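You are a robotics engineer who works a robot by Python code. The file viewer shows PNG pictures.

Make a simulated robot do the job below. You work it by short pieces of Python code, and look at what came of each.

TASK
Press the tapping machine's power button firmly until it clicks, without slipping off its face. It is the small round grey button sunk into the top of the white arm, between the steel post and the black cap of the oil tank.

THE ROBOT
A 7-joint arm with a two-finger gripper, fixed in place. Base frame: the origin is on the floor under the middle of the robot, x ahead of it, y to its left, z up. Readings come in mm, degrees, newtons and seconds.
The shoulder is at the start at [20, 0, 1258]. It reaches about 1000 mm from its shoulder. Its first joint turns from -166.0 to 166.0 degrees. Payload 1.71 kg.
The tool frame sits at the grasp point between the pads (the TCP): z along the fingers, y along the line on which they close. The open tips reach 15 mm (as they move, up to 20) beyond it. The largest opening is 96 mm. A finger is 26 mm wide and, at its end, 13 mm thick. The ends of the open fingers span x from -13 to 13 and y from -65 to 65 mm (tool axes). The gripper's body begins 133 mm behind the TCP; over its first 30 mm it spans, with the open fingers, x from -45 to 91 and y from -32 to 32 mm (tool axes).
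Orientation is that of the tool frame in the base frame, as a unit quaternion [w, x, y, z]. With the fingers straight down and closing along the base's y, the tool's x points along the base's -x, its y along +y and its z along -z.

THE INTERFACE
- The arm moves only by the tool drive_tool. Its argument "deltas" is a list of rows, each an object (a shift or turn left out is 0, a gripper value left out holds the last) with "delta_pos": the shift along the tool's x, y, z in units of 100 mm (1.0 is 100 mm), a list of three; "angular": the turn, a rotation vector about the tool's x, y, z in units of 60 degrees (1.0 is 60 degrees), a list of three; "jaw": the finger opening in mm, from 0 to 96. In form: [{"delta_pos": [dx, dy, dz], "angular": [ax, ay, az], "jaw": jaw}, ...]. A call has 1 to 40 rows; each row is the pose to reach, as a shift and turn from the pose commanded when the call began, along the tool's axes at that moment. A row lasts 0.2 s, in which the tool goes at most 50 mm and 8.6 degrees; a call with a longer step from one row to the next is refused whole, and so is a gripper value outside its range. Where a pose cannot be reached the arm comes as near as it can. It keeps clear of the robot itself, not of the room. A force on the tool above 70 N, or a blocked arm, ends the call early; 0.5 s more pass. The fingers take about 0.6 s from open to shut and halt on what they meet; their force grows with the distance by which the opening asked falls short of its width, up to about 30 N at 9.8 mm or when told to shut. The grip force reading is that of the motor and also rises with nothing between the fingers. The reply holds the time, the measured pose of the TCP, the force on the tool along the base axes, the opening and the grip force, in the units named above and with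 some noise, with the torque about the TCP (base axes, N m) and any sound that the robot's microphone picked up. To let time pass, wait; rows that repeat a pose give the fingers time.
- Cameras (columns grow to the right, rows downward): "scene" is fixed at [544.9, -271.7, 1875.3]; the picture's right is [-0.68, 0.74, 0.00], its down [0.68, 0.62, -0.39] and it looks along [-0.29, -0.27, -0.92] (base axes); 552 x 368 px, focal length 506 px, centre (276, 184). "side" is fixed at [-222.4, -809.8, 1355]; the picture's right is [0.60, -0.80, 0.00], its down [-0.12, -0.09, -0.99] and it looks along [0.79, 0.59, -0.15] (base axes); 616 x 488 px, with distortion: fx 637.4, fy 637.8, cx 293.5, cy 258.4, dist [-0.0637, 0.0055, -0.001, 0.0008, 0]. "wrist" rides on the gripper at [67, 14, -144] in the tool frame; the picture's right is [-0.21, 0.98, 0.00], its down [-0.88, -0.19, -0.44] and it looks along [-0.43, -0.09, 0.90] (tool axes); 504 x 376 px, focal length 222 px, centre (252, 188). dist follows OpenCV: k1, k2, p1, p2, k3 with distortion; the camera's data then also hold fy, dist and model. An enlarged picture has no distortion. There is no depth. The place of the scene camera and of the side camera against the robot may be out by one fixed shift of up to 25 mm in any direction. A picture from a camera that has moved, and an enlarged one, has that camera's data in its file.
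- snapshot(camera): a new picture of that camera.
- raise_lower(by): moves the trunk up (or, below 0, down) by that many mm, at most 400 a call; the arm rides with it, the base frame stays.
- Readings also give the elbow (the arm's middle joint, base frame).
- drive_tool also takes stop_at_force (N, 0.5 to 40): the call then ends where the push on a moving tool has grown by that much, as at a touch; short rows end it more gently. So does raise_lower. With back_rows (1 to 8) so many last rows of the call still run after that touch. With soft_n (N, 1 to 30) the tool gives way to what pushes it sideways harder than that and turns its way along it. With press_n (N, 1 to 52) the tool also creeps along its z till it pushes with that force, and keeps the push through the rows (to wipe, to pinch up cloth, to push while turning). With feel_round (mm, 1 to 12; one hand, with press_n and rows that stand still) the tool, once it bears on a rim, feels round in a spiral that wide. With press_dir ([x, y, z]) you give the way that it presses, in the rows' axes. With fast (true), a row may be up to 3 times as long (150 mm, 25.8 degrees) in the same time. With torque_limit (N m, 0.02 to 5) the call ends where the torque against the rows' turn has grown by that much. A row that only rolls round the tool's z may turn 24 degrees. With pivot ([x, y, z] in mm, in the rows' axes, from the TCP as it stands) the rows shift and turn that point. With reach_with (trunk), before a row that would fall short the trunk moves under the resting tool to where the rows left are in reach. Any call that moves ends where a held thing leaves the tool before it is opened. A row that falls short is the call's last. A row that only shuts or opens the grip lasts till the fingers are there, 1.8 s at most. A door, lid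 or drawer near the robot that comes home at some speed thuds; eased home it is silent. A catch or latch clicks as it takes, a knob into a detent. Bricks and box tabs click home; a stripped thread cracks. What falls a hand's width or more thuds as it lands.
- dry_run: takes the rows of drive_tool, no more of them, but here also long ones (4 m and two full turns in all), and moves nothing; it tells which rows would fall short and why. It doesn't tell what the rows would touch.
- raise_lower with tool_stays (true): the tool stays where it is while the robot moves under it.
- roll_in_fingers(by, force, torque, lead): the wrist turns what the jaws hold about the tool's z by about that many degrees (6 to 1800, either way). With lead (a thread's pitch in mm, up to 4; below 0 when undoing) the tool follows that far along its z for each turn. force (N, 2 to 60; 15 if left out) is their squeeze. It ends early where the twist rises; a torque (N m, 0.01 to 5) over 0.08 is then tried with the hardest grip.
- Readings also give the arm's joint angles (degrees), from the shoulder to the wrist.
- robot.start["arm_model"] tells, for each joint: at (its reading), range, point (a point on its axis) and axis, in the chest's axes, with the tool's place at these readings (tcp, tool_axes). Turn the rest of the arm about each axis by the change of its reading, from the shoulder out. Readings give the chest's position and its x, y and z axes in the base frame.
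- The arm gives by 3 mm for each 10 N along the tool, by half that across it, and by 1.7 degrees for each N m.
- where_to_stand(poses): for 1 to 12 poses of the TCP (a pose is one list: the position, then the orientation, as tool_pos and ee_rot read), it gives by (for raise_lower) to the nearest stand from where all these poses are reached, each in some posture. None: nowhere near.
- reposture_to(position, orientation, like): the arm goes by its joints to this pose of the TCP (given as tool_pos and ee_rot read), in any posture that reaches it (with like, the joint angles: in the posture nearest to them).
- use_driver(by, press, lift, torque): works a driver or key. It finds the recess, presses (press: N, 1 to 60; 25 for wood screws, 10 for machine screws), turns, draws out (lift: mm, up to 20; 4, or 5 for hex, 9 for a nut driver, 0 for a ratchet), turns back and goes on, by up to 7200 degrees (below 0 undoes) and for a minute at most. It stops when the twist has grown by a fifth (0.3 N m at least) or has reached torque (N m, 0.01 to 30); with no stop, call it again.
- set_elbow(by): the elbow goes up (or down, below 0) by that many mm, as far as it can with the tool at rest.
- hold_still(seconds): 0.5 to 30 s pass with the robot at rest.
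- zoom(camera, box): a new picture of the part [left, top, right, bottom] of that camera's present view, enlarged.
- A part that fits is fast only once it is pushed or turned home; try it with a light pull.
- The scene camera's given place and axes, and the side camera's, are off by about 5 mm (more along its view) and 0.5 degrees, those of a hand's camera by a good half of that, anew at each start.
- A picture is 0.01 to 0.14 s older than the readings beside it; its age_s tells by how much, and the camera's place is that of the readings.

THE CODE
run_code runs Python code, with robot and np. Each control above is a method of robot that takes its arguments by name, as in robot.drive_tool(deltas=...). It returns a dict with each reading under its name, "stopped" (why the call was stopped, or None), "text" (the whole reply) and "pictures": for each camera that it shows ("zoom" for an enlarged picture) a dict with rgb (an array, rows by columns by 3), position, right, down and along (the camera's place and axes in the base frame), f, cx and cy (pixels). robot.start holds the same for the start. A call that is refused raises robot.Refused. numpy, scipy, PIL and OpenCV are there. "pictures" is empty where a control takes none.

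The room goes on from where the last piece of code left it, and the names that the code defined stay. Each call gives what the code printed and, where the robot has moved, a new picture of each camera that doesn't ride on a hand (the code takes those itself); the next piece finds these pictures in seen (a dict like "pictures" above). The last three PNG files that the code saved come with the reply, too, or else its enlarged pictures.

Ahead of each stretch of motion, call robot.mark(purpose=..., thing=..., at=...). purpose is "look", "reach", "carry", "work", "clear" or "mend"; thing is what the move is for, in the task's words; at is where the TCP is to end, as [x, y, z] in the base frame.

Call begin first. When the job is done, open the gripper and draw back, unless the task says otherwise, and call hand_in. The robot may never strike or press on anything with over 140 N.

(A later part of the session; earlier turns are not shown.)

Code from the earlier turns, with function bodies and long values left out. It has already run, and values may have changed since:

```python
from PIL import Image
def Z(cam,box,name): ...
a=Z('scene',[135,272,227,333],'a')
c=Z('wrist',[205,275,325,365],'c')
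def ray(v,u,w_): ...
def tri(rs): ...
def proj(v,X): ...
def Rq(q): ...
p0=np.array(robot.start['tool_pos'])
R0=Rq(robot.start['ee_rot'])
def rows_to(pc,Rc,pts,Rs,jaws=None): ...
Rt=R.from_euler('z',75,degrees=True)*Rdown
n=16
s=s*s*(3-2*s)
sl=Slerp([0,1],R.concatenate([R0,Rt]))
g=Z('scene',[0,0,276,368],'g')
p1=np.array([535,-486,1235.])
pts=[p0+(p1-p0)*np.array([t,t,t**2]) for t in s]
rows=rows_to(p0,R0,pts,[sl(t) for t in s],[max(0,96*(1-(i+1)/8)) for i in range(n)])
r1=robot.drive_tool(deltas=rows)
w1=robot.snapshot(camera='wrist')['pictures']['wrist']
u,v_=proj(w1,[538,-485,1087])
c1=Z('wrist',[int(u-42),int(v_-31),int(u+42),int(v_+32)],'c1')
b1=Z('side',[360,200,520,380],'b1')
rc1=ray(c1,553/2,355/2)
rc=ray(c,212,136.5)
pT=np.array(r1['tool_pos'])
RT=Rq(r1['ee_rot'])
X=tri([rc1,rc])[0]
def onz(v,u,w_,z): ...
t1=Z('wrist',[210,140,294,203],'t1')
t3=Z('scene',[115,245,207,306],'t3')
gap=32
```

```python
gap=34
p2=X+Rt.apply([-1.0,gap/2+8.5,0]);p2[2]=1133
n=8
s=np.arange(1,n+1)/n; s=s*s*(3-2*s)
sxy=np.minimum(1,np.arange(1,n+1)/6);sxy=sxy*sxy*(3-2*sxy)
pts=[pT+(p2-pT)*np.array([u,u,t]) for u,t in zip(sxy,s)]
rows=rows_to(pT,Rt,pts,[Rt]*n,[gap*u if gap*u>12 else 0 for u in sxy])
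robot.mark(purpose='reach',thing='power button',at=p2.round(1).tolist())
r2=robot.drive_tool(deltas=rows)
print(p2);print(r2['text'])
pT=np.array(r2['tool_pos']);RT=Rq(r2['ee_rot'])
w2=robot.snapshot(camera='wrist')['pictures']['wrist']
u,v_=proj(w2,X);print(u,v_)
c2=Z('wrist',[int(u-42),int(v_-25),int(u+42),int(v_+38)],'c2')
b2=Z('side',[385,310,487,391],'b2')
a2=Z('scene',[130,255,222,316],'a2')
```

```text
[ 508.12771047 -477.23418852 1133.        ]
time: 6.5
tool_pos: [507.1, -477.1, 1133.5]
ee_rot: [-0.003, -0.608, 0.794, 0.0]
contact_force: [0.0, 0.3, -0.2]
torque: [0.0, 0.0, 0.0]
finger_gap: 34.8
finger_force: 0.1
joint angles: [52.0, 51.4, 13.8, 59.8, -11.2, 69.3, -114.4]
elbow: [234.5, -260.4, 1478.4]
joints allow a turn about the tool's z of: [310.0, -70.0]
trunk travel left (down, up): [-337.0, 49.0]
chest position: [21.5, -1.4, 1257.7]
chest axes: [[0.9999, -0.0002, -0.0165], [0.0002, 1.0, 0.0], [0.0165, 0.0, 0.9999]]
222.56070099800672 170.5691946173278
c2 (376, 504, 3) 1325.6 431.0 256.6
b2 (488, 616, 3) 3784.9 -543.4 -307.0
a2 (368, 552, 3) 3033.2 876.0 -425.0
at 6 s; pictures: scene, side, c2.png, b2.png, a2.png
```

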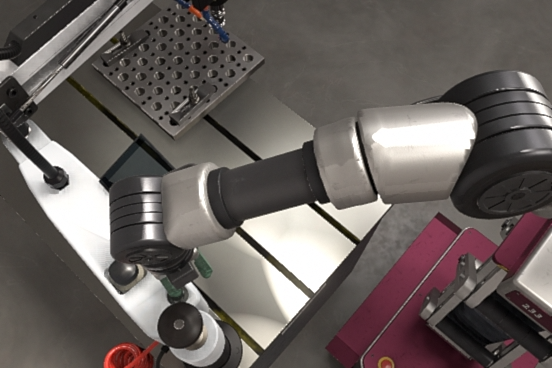

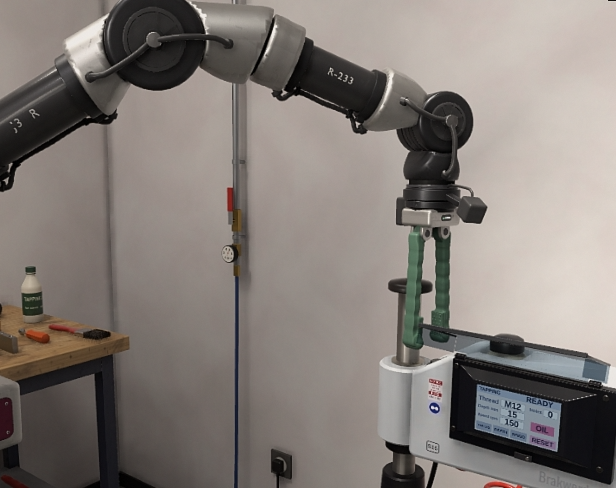

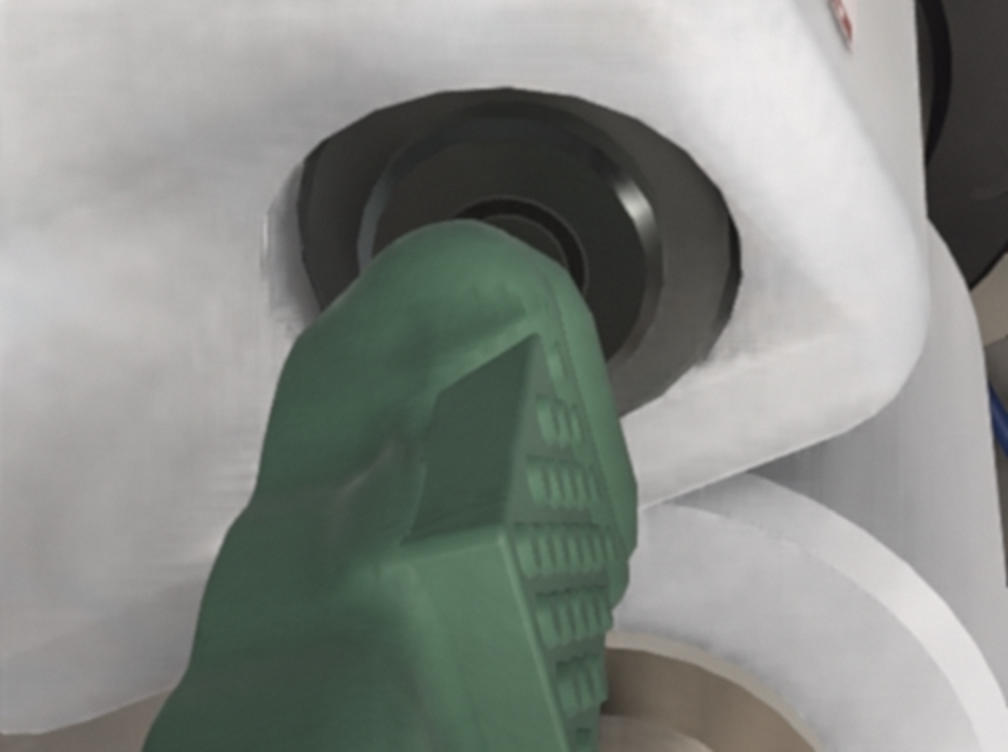

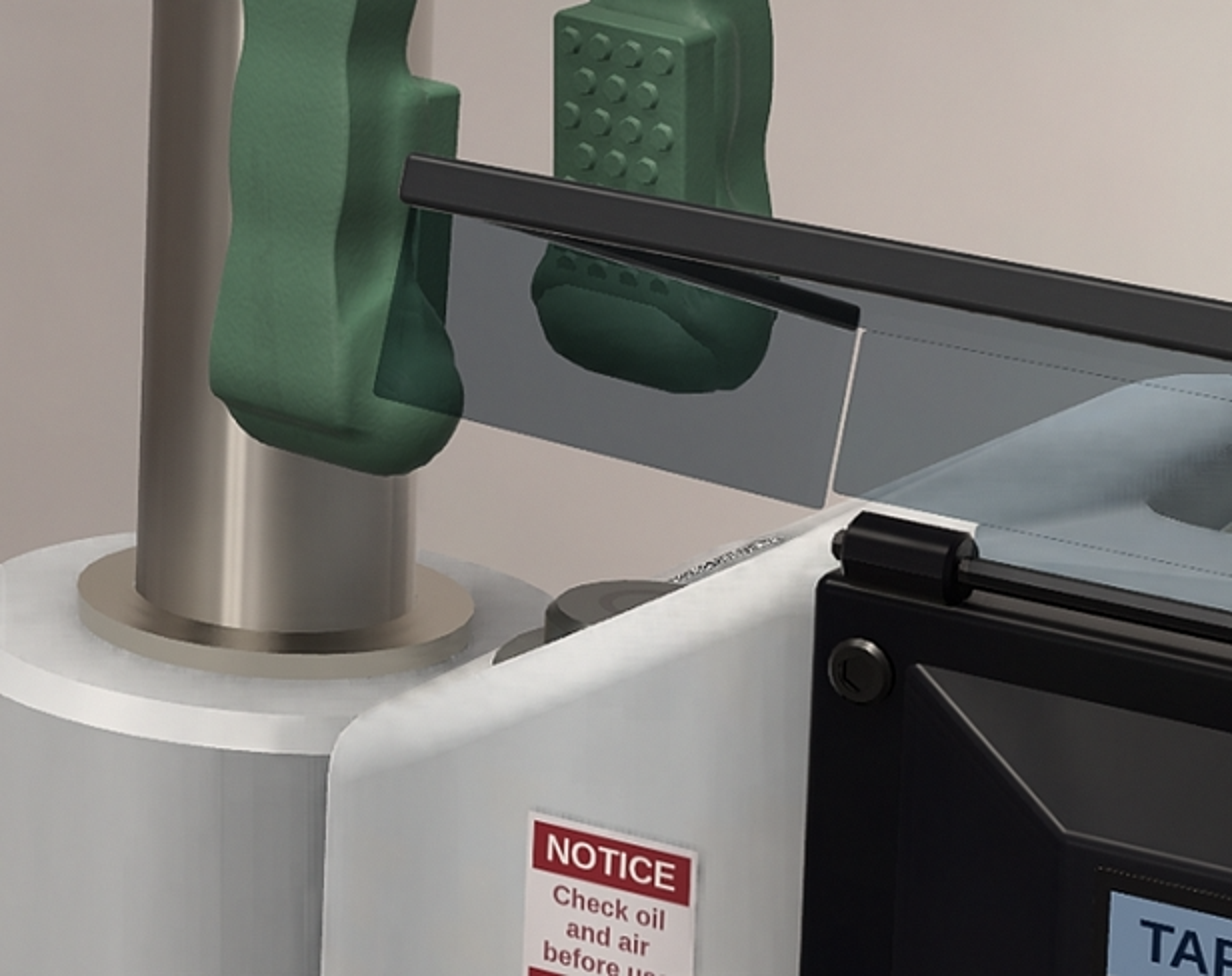

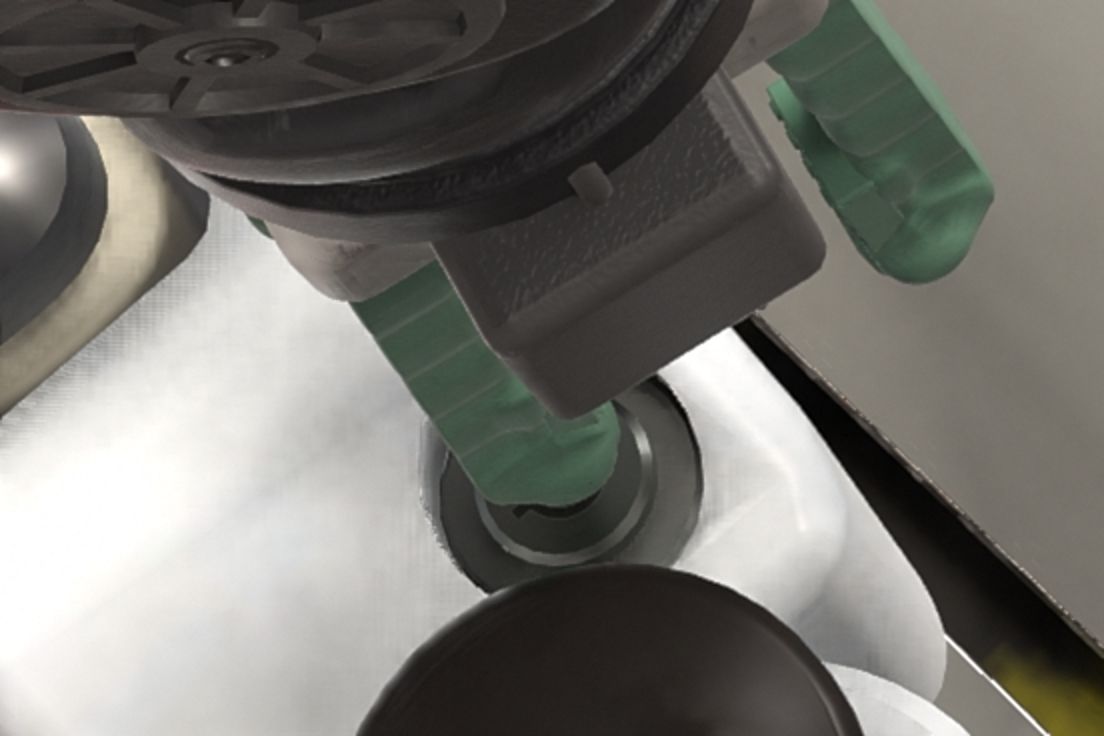

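```python
rc2=ray(c2,508/2,273/2)
print(tri([rc2,rc1,rc]),tri([rc2,rc1]))
tip=pT+RT.apply([0,-(34.8/2+8.5),19]);print('tip',tip)
for z in (1088,1090,1093): print(onz(c2,254,136.5,z),onz(c1,276.5,177.5,z))
# finger's own features in the wrist view, in tool axes
for q,dz in [((462,220),14),((297,342),12),((634,490),11),((592,320),11)]:
    print(q,RT.inv().apply(onz(c2,q[0]/2,q[1]/2,pT[2]-dz)-pT).round(1))
# scene view
for q,dz in [((618,440),11),((485,497),12),((575,503),13),((993,195),12),((935,280),13),((880,270),11)]:
    print('scene',q,RT.inv().apply(onz(a2,q[0]/2,q[1]/2,pT[2]-dz)-pT).round(1))
print('scene button',RT.inv().apply(onz(a,251,135,1090)-pT).round(1))
print('wrist button',RT.inv().apply(onz(c2,254,136.5,1090)-pT).round(1))
print(proj(b2,tip)*2,proj(b2,tip-[0,0,25])*2)
```

```text
(array([ 532.3, -485.5, 1092.2]), [1.6, 0.1, 1.6]) (array([ 532.8, -485. , 1087.4]), [0.6, 0.6])
tip [ 532.01332205 -483.92279622 1114.40586906]
[ 532.8 -485.8 1088. ] [ 532.6 -484.6 1088. ]
[ 532.2 -486.3 1090. ] [ 532.4 -485.  1090. ]
[ 531.3 -487.2 1093. ] [ 532.2 -485.6 1093. ]
(462, 220) [ 16.5 -22.2  14. ]
(297, 342) [ 11.4 -34.4  11.9]
(634, 490) [ -2.8 -15.6  10.9]
(592, 320) [  9.4 -15.3  11. ]
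scene (618, 440) [ -8.8 -22.8  10.9]
scene (485, 497) [ -6.  -40.   11.8]
scene (575, 503) [-12.3 -31.   12.8]
scene (993, 195) [-6.6 31.7 12.1]
scene (935, 280) [-11.8  20.2  13. ]
scene (880, 270) [-7.6 14.9 11. ]
scene button [ -0.3 -32.8  43.4]
wrist button [  2.1 -26.8  43.4]
[661.92236535 480.8630594 ] [654.11513135 701.50734336]
at 6 s; pictures: none, as the robot has not moved
```

```python
zs=[5,10,15,19,21.5,23,24.5,26,27.5,29,30.5,32]
rows=[{'delta_pos':[-0.018*min(1,z/15),-0.02*min(1,z/15),z/100]} for z in zs]
robot.mark(purpose='reach',thing='power button',at=(pT+Rt.apply([-1.8,-2,26])).round(1).tolist())
r3=robot.drive_tool(deltas=rows,stop_at_force=3)
print(r3['text'])
c3=Z('wrist',[180,145,264,208],'c3')
b3=Z('side',[385,310,487,391],'b3')
a3=Z('scene',[130,255,222,316],'a3')
```

```text
time: 9.6
tool_pos: [510.5, -474.8, 1104.8]
ee_rot: [-0.003, -0.609, 0.793, -0.001]
contact_force: [0.1, -1.3, 2.4]
torque: [-0.08, -0.08, -0.01]
finger_gap: 34.8
finger_force: 0.1
joint angles: [51.8, 53.0, 13.6, 61.6, -11.6, 65.8, -113.9]
elbow: [238.9, -265.8, 1470.1]
joints allow a turn about the tool's z of: [310.0, -70.0]
trunk travel left (down, up): [-337.0, 49.0]
chest position: [21.5, -1.4, 1257.7]
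chest axes: [[0.9999, -0.0001, -0.0165], [0.0001, 1.0, 0.0], [0.0165, 0.0, 0.9999]]
heard: click
stopped in row 12: the force on the tool changed by as much as was asked; the commanded pose now lies on the row's line, as far along as the tool got
c3 (376, 504, 3) 1325.6 431.0 256.6
b3 (488, 616, 3) 3784.9 -543.4 -307.0
a3 (368, 552, 3) 3033.2 876.0 -425.0
at 10 s; pictures: scene, side, c3.png, b3.png, a3.png
```

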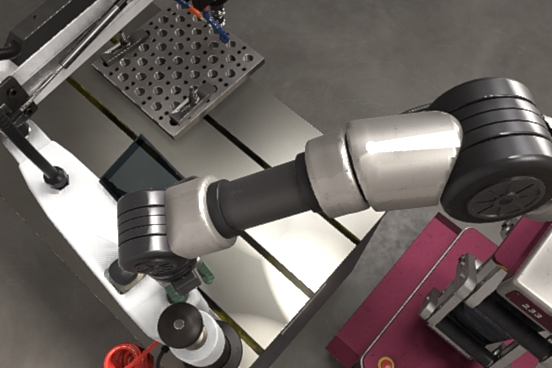

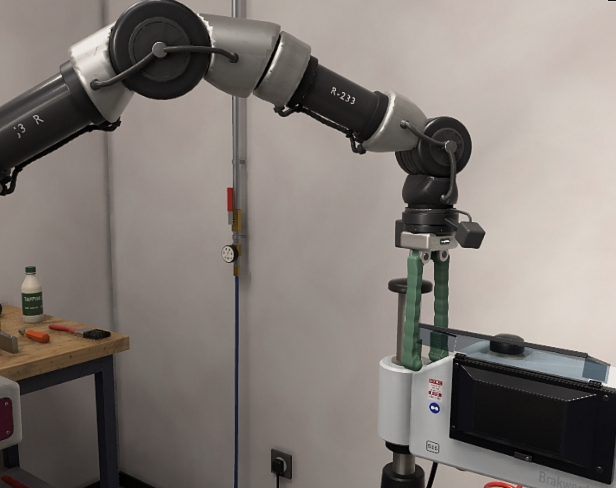

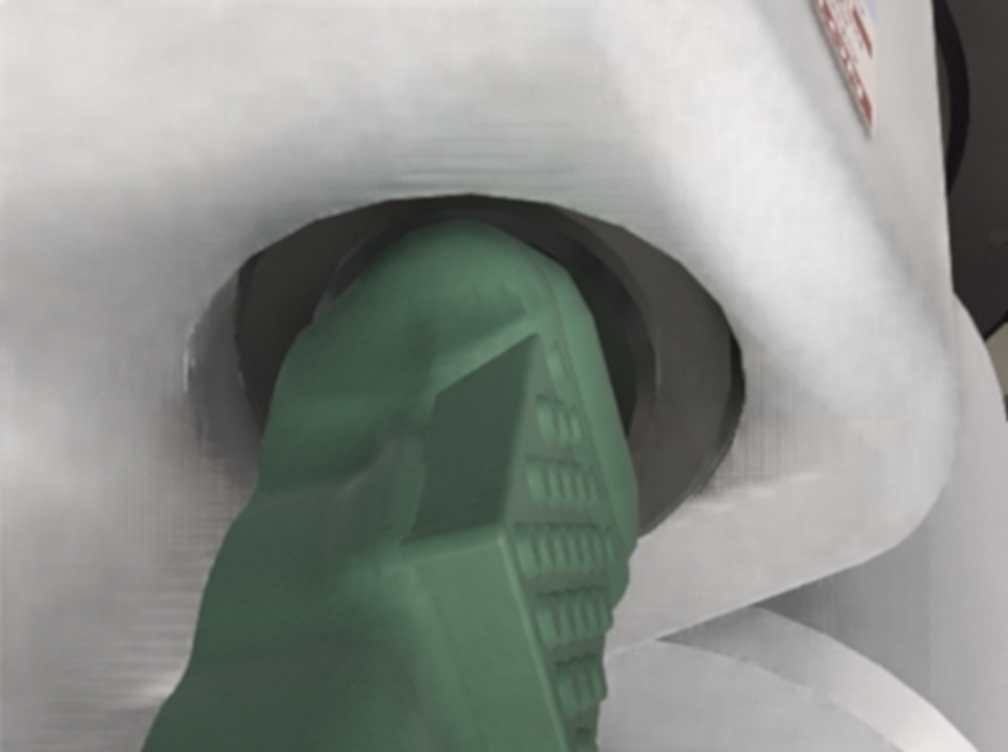

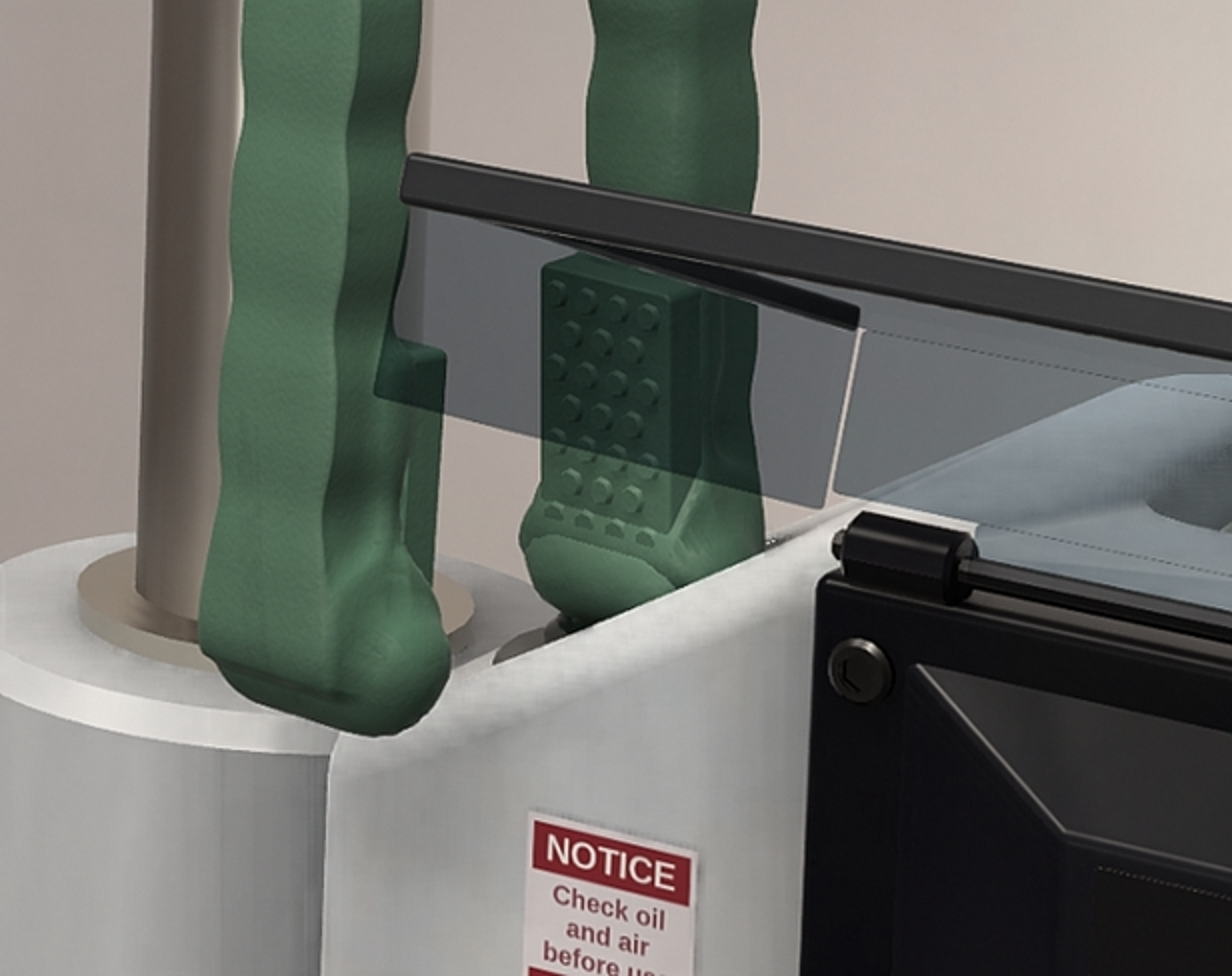

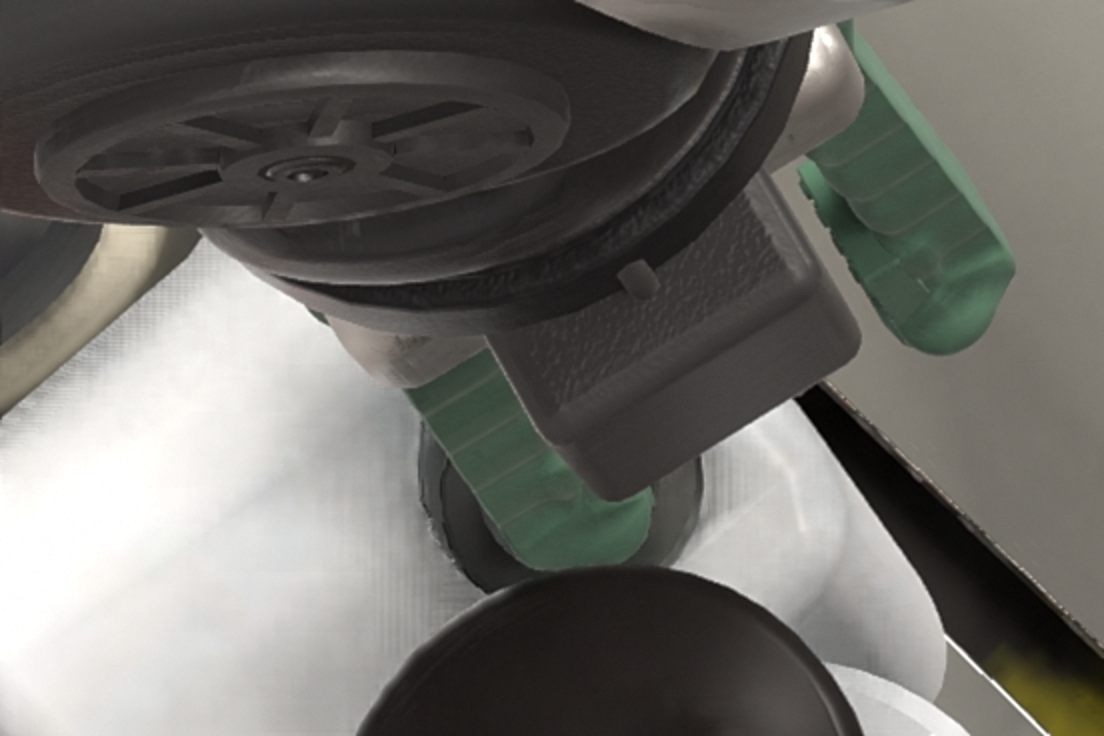

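```python
pT=np.array(r3['tool_pos'])
robot.mark(purpose='work',thing='power button',at=(pT-[0,0,1.5]).round(1).tolist())
r4=robot.drive_tool(deltas=[{'delta_pos':[0,0,z/100]} for z in (0.9,1.8,2.6,3.3)],stop_at_force=8)
print(r4['text'])
c4=Z('wrist',[180,145,264,208],'c4')
b4=Z('side',[385,310,487,391],'b4')
```

```text
time: 10.5
tool_pos: [510.2, -475.5, 1103.7]
ee_rot: [-0.002, -0.609, 0.793, -0.003]
contact_force: [0.7, -0.6, 4.4]
torque: [-0.05, -0.16, -0.03]
finger_gap: 34.8
finger_force: 0.9
joint angles: [51.9, 53.1, 13.6, 61.8, -11.5, 65.4, -113.9]
elbow: [238.9, -265.8, 1470.1]
joints allow a turn about the tool's z of: [310.0, -70.0]
trunk travel left (down, up): [-337.0, 49.0]
chest position: [21.4, -1.0, 1257.7]
chest axes: [[0.9999, -0.0001, -0.0164], [0.0001, 1.0, -0.0003], [0.0164, 0.0003, 0.9999]]
c4 (376, 504, 3) 1325.6 431.0 256.6
b4 (488, 616, 3) 3784.9 -543.4 -307.0
at 11 s; pictures: scene, side, c4.png, b4.png
```

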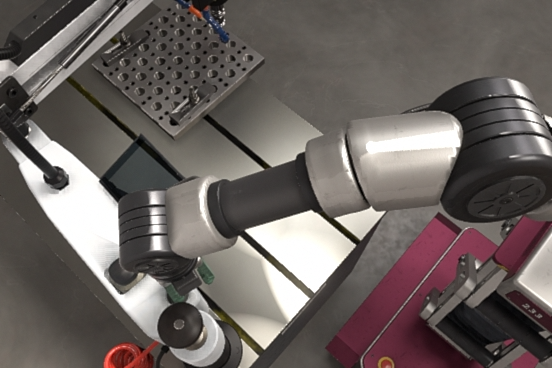

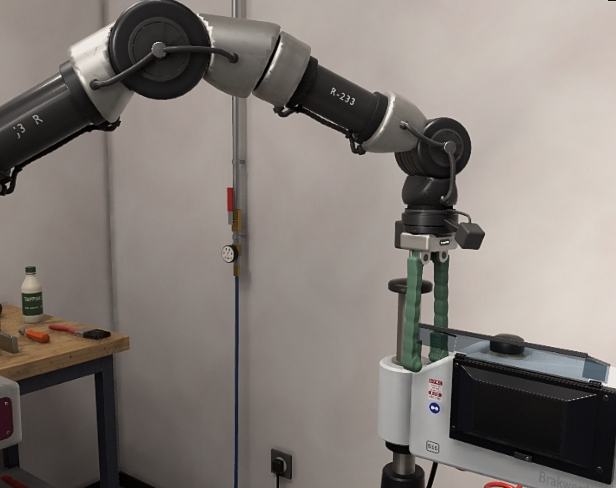

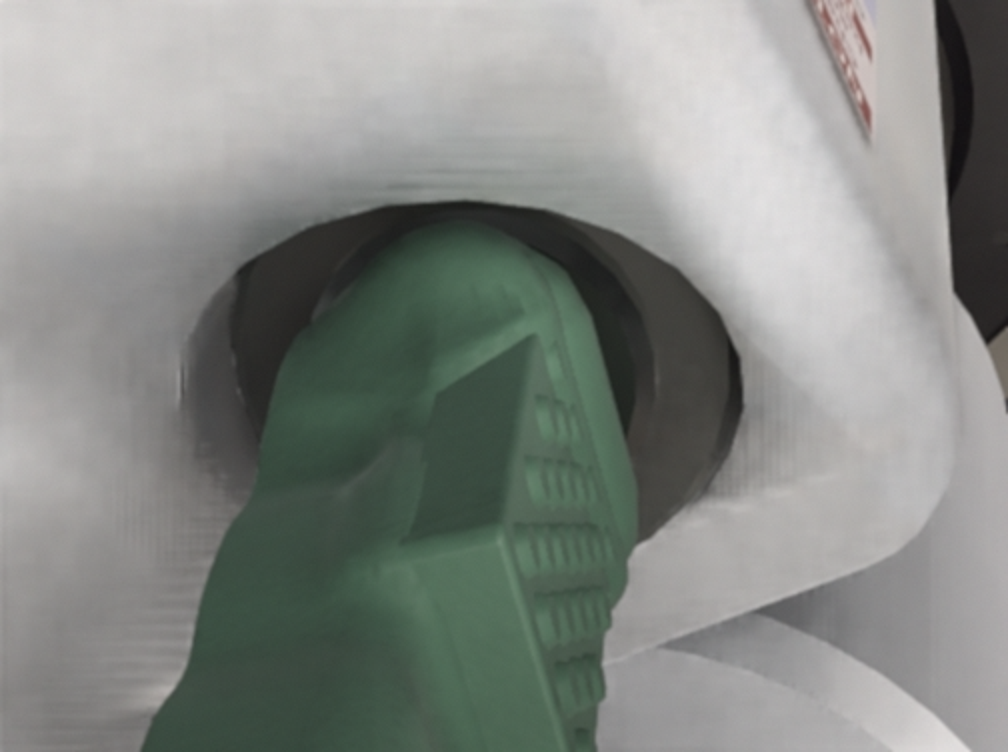

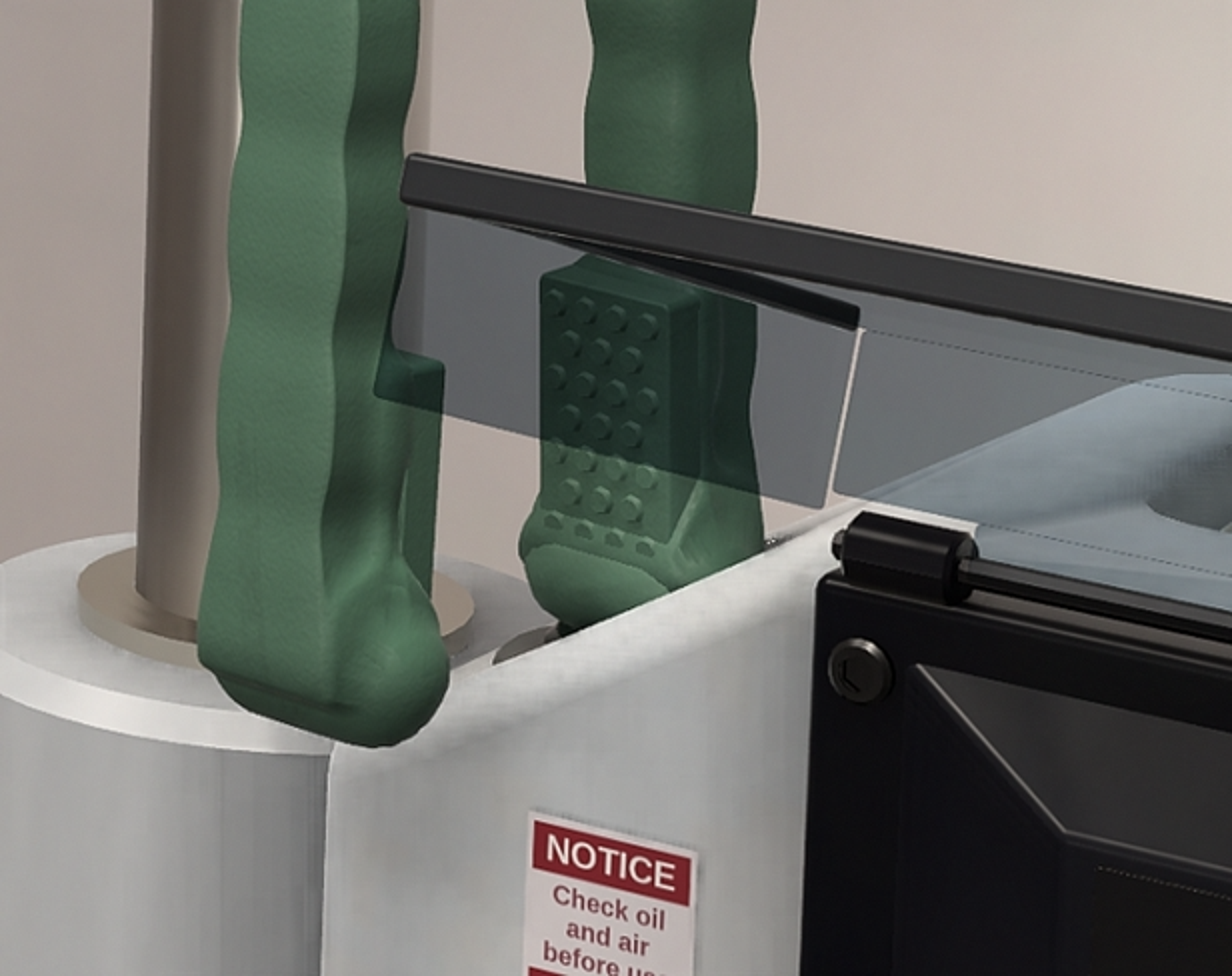

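```python
pT=np.array(r4['tool_pos'])
robot.mark(purpose='work',thing='power button',at=(pT-[0,0,0.5]).round(1).tolist())
r5=robot.drive_tool(deltas=[{'delta_pos':[0,0,z/100]} for z in (1.0,2.0,2.6)],stop_at_force=12)
print(r5['text'])
c5=Z('wrist',[180,145,264,208],'c5')
```

```text
time: 11.4
tool_pos: [510.2, -475.5, 1103.5]
ee_rot: [-0.001, -0.609, 0.793, -0.005]
contact_force: [-1.2, -1.1, 12.1]
torque: [-0.08, -0.24, -0.02]
finger_gap: 34.8
finger_force: 0.0
joint angles: [51.9, 53.0, 13.6, 62.1, -11.6, 64.9, -113.9]
elbow: [237.8, -264.1, 1471.1]
joints allow a turn about the tool's z of: [310.0, -70.0]
trunk travel left (down, up): [-337.0, 49.0]
chest position: [19.1, -0.6, 1257.8]
chest axes: [[0.9999, -0.0001, -0.0159], [0.0001, 1.0, -0.0004], [0.0159, 0.0004, 0.9999]]
c5 (376, 504, 3) 1325.6 431.0 256.6
at 11 s; pictures: scene, side, c5.png
```

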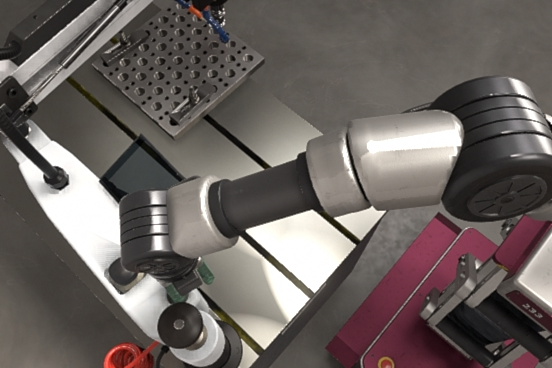

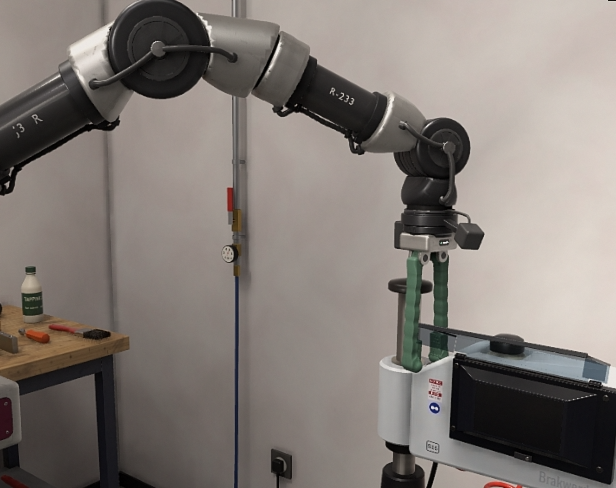

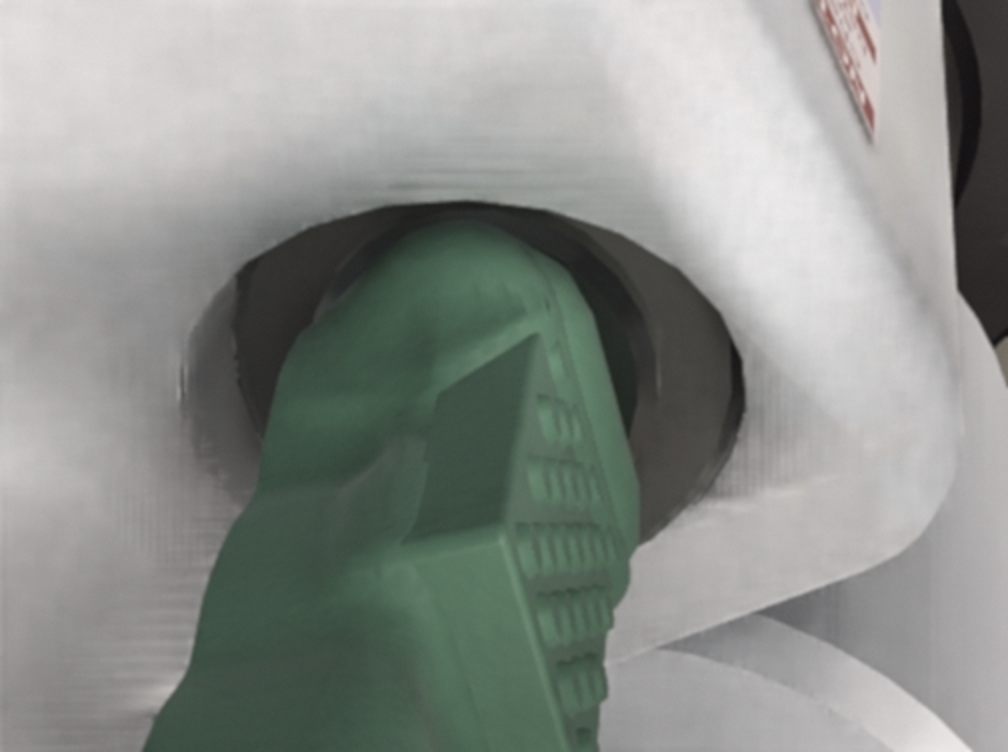

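```python
pT=np.array(r5['tool_pos'])
path=[(0,0,7),(0,0,18),(0,0,38),(0,0,66),(-3,1,98),(-12,3,130),(-28,8,156),(-46,13,174),(-60,17,183),(-66,18,186)]
jaws=[34,34,34,34,34,34,55,78,96,96]
rows=rows_to(pT,Rt,[pT+np.array(p) for p in path],[Rt]*len(path),jaws)
robot.mark(purpose='clear',thing='power button',at=(pT+np.array(path[-1])-[0,0,5]).round(1).tolist())
r6=robot.drive_tool(deltas=rows)
print(r6['text'])
a6=Z('scene',[100,240,238,368],'a6')
b6=Z('side',[340,200,616,488],'b6')
```

```text
time: 13.8
tool_pos: [444.8, -456.8, 1284.0]
ee_rot: [0.001, -0.608, 0.794, 0.0]
contact_force: [0.1, 0.6, -0.3]
torque: [0.01, -0.03, 0.0]
finger_gap: 95.6
finger_force: 0.2
joint angles: [56.9, 36.7, 15.1, 62.6, -8.3, 81.2, -118.4]
elbow: [177.0, -221.6, 1557.6]
joints allow a turn about the tool's z of: [320.0, -60.0]
trunk travel left (down, up): [-337.0, 49.0]
chest position: [21.7, 0.9, 1257.0]
chest axes: [[0.9999, -0.0001, -0.0166], [0.0001, 1.0, -0.0001], [0.0166, 0.0001, 0.9999]]
a6 (368, 552, 3) 1453.4 583.6 -161.0
b6 (488, 616, 3) 1054.6 63.2 97.8
at 14 s; pictures: scene, side, a6.png, b6.png
```

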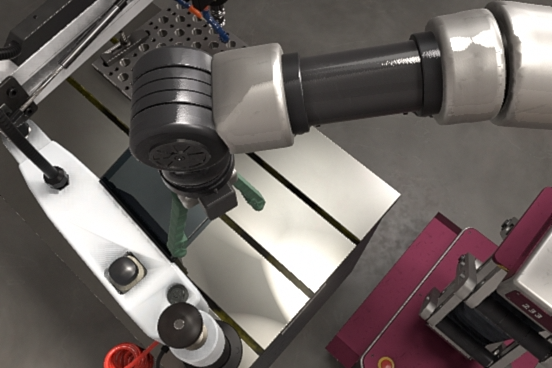

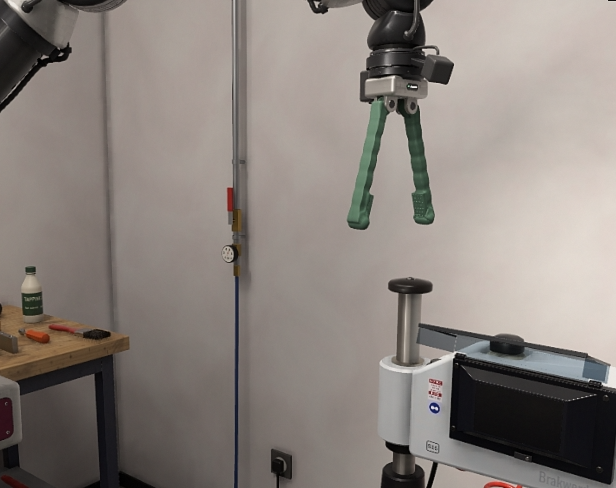

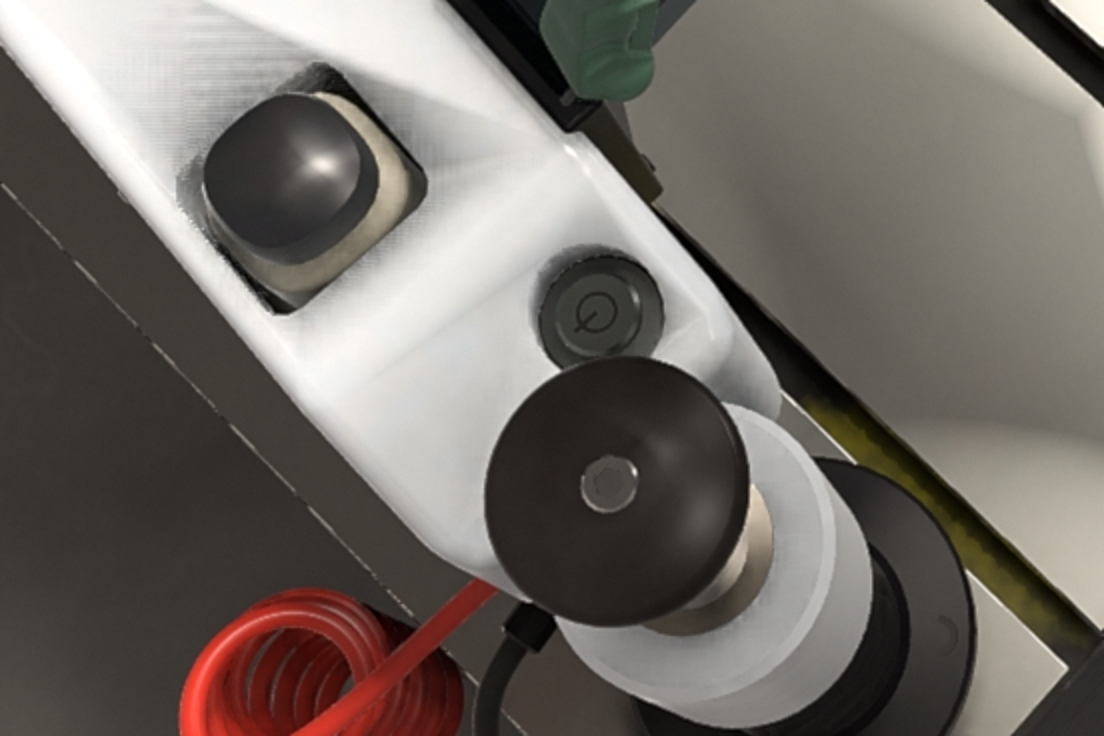

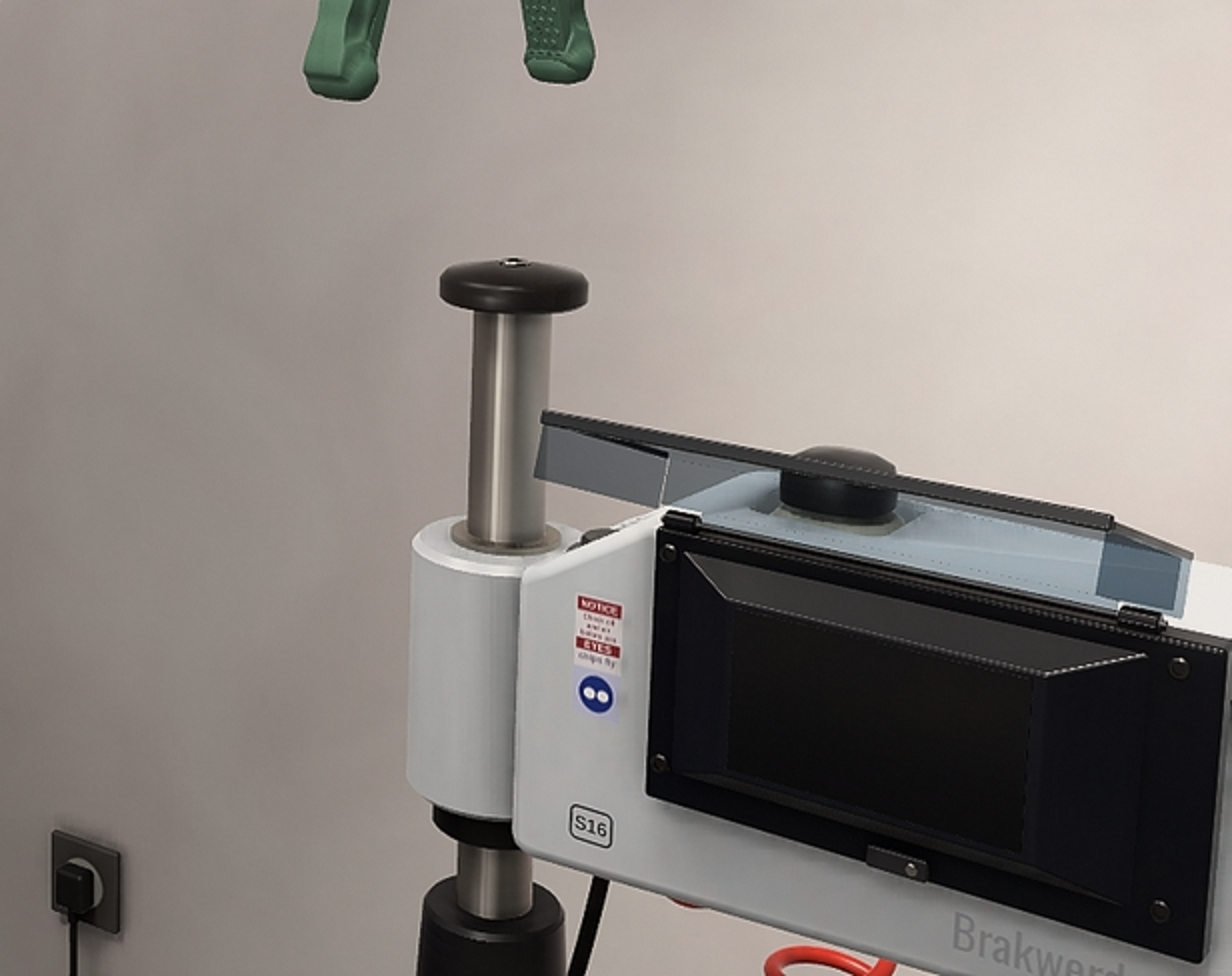

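Request:
hand_in()

```text
Handed in.
```

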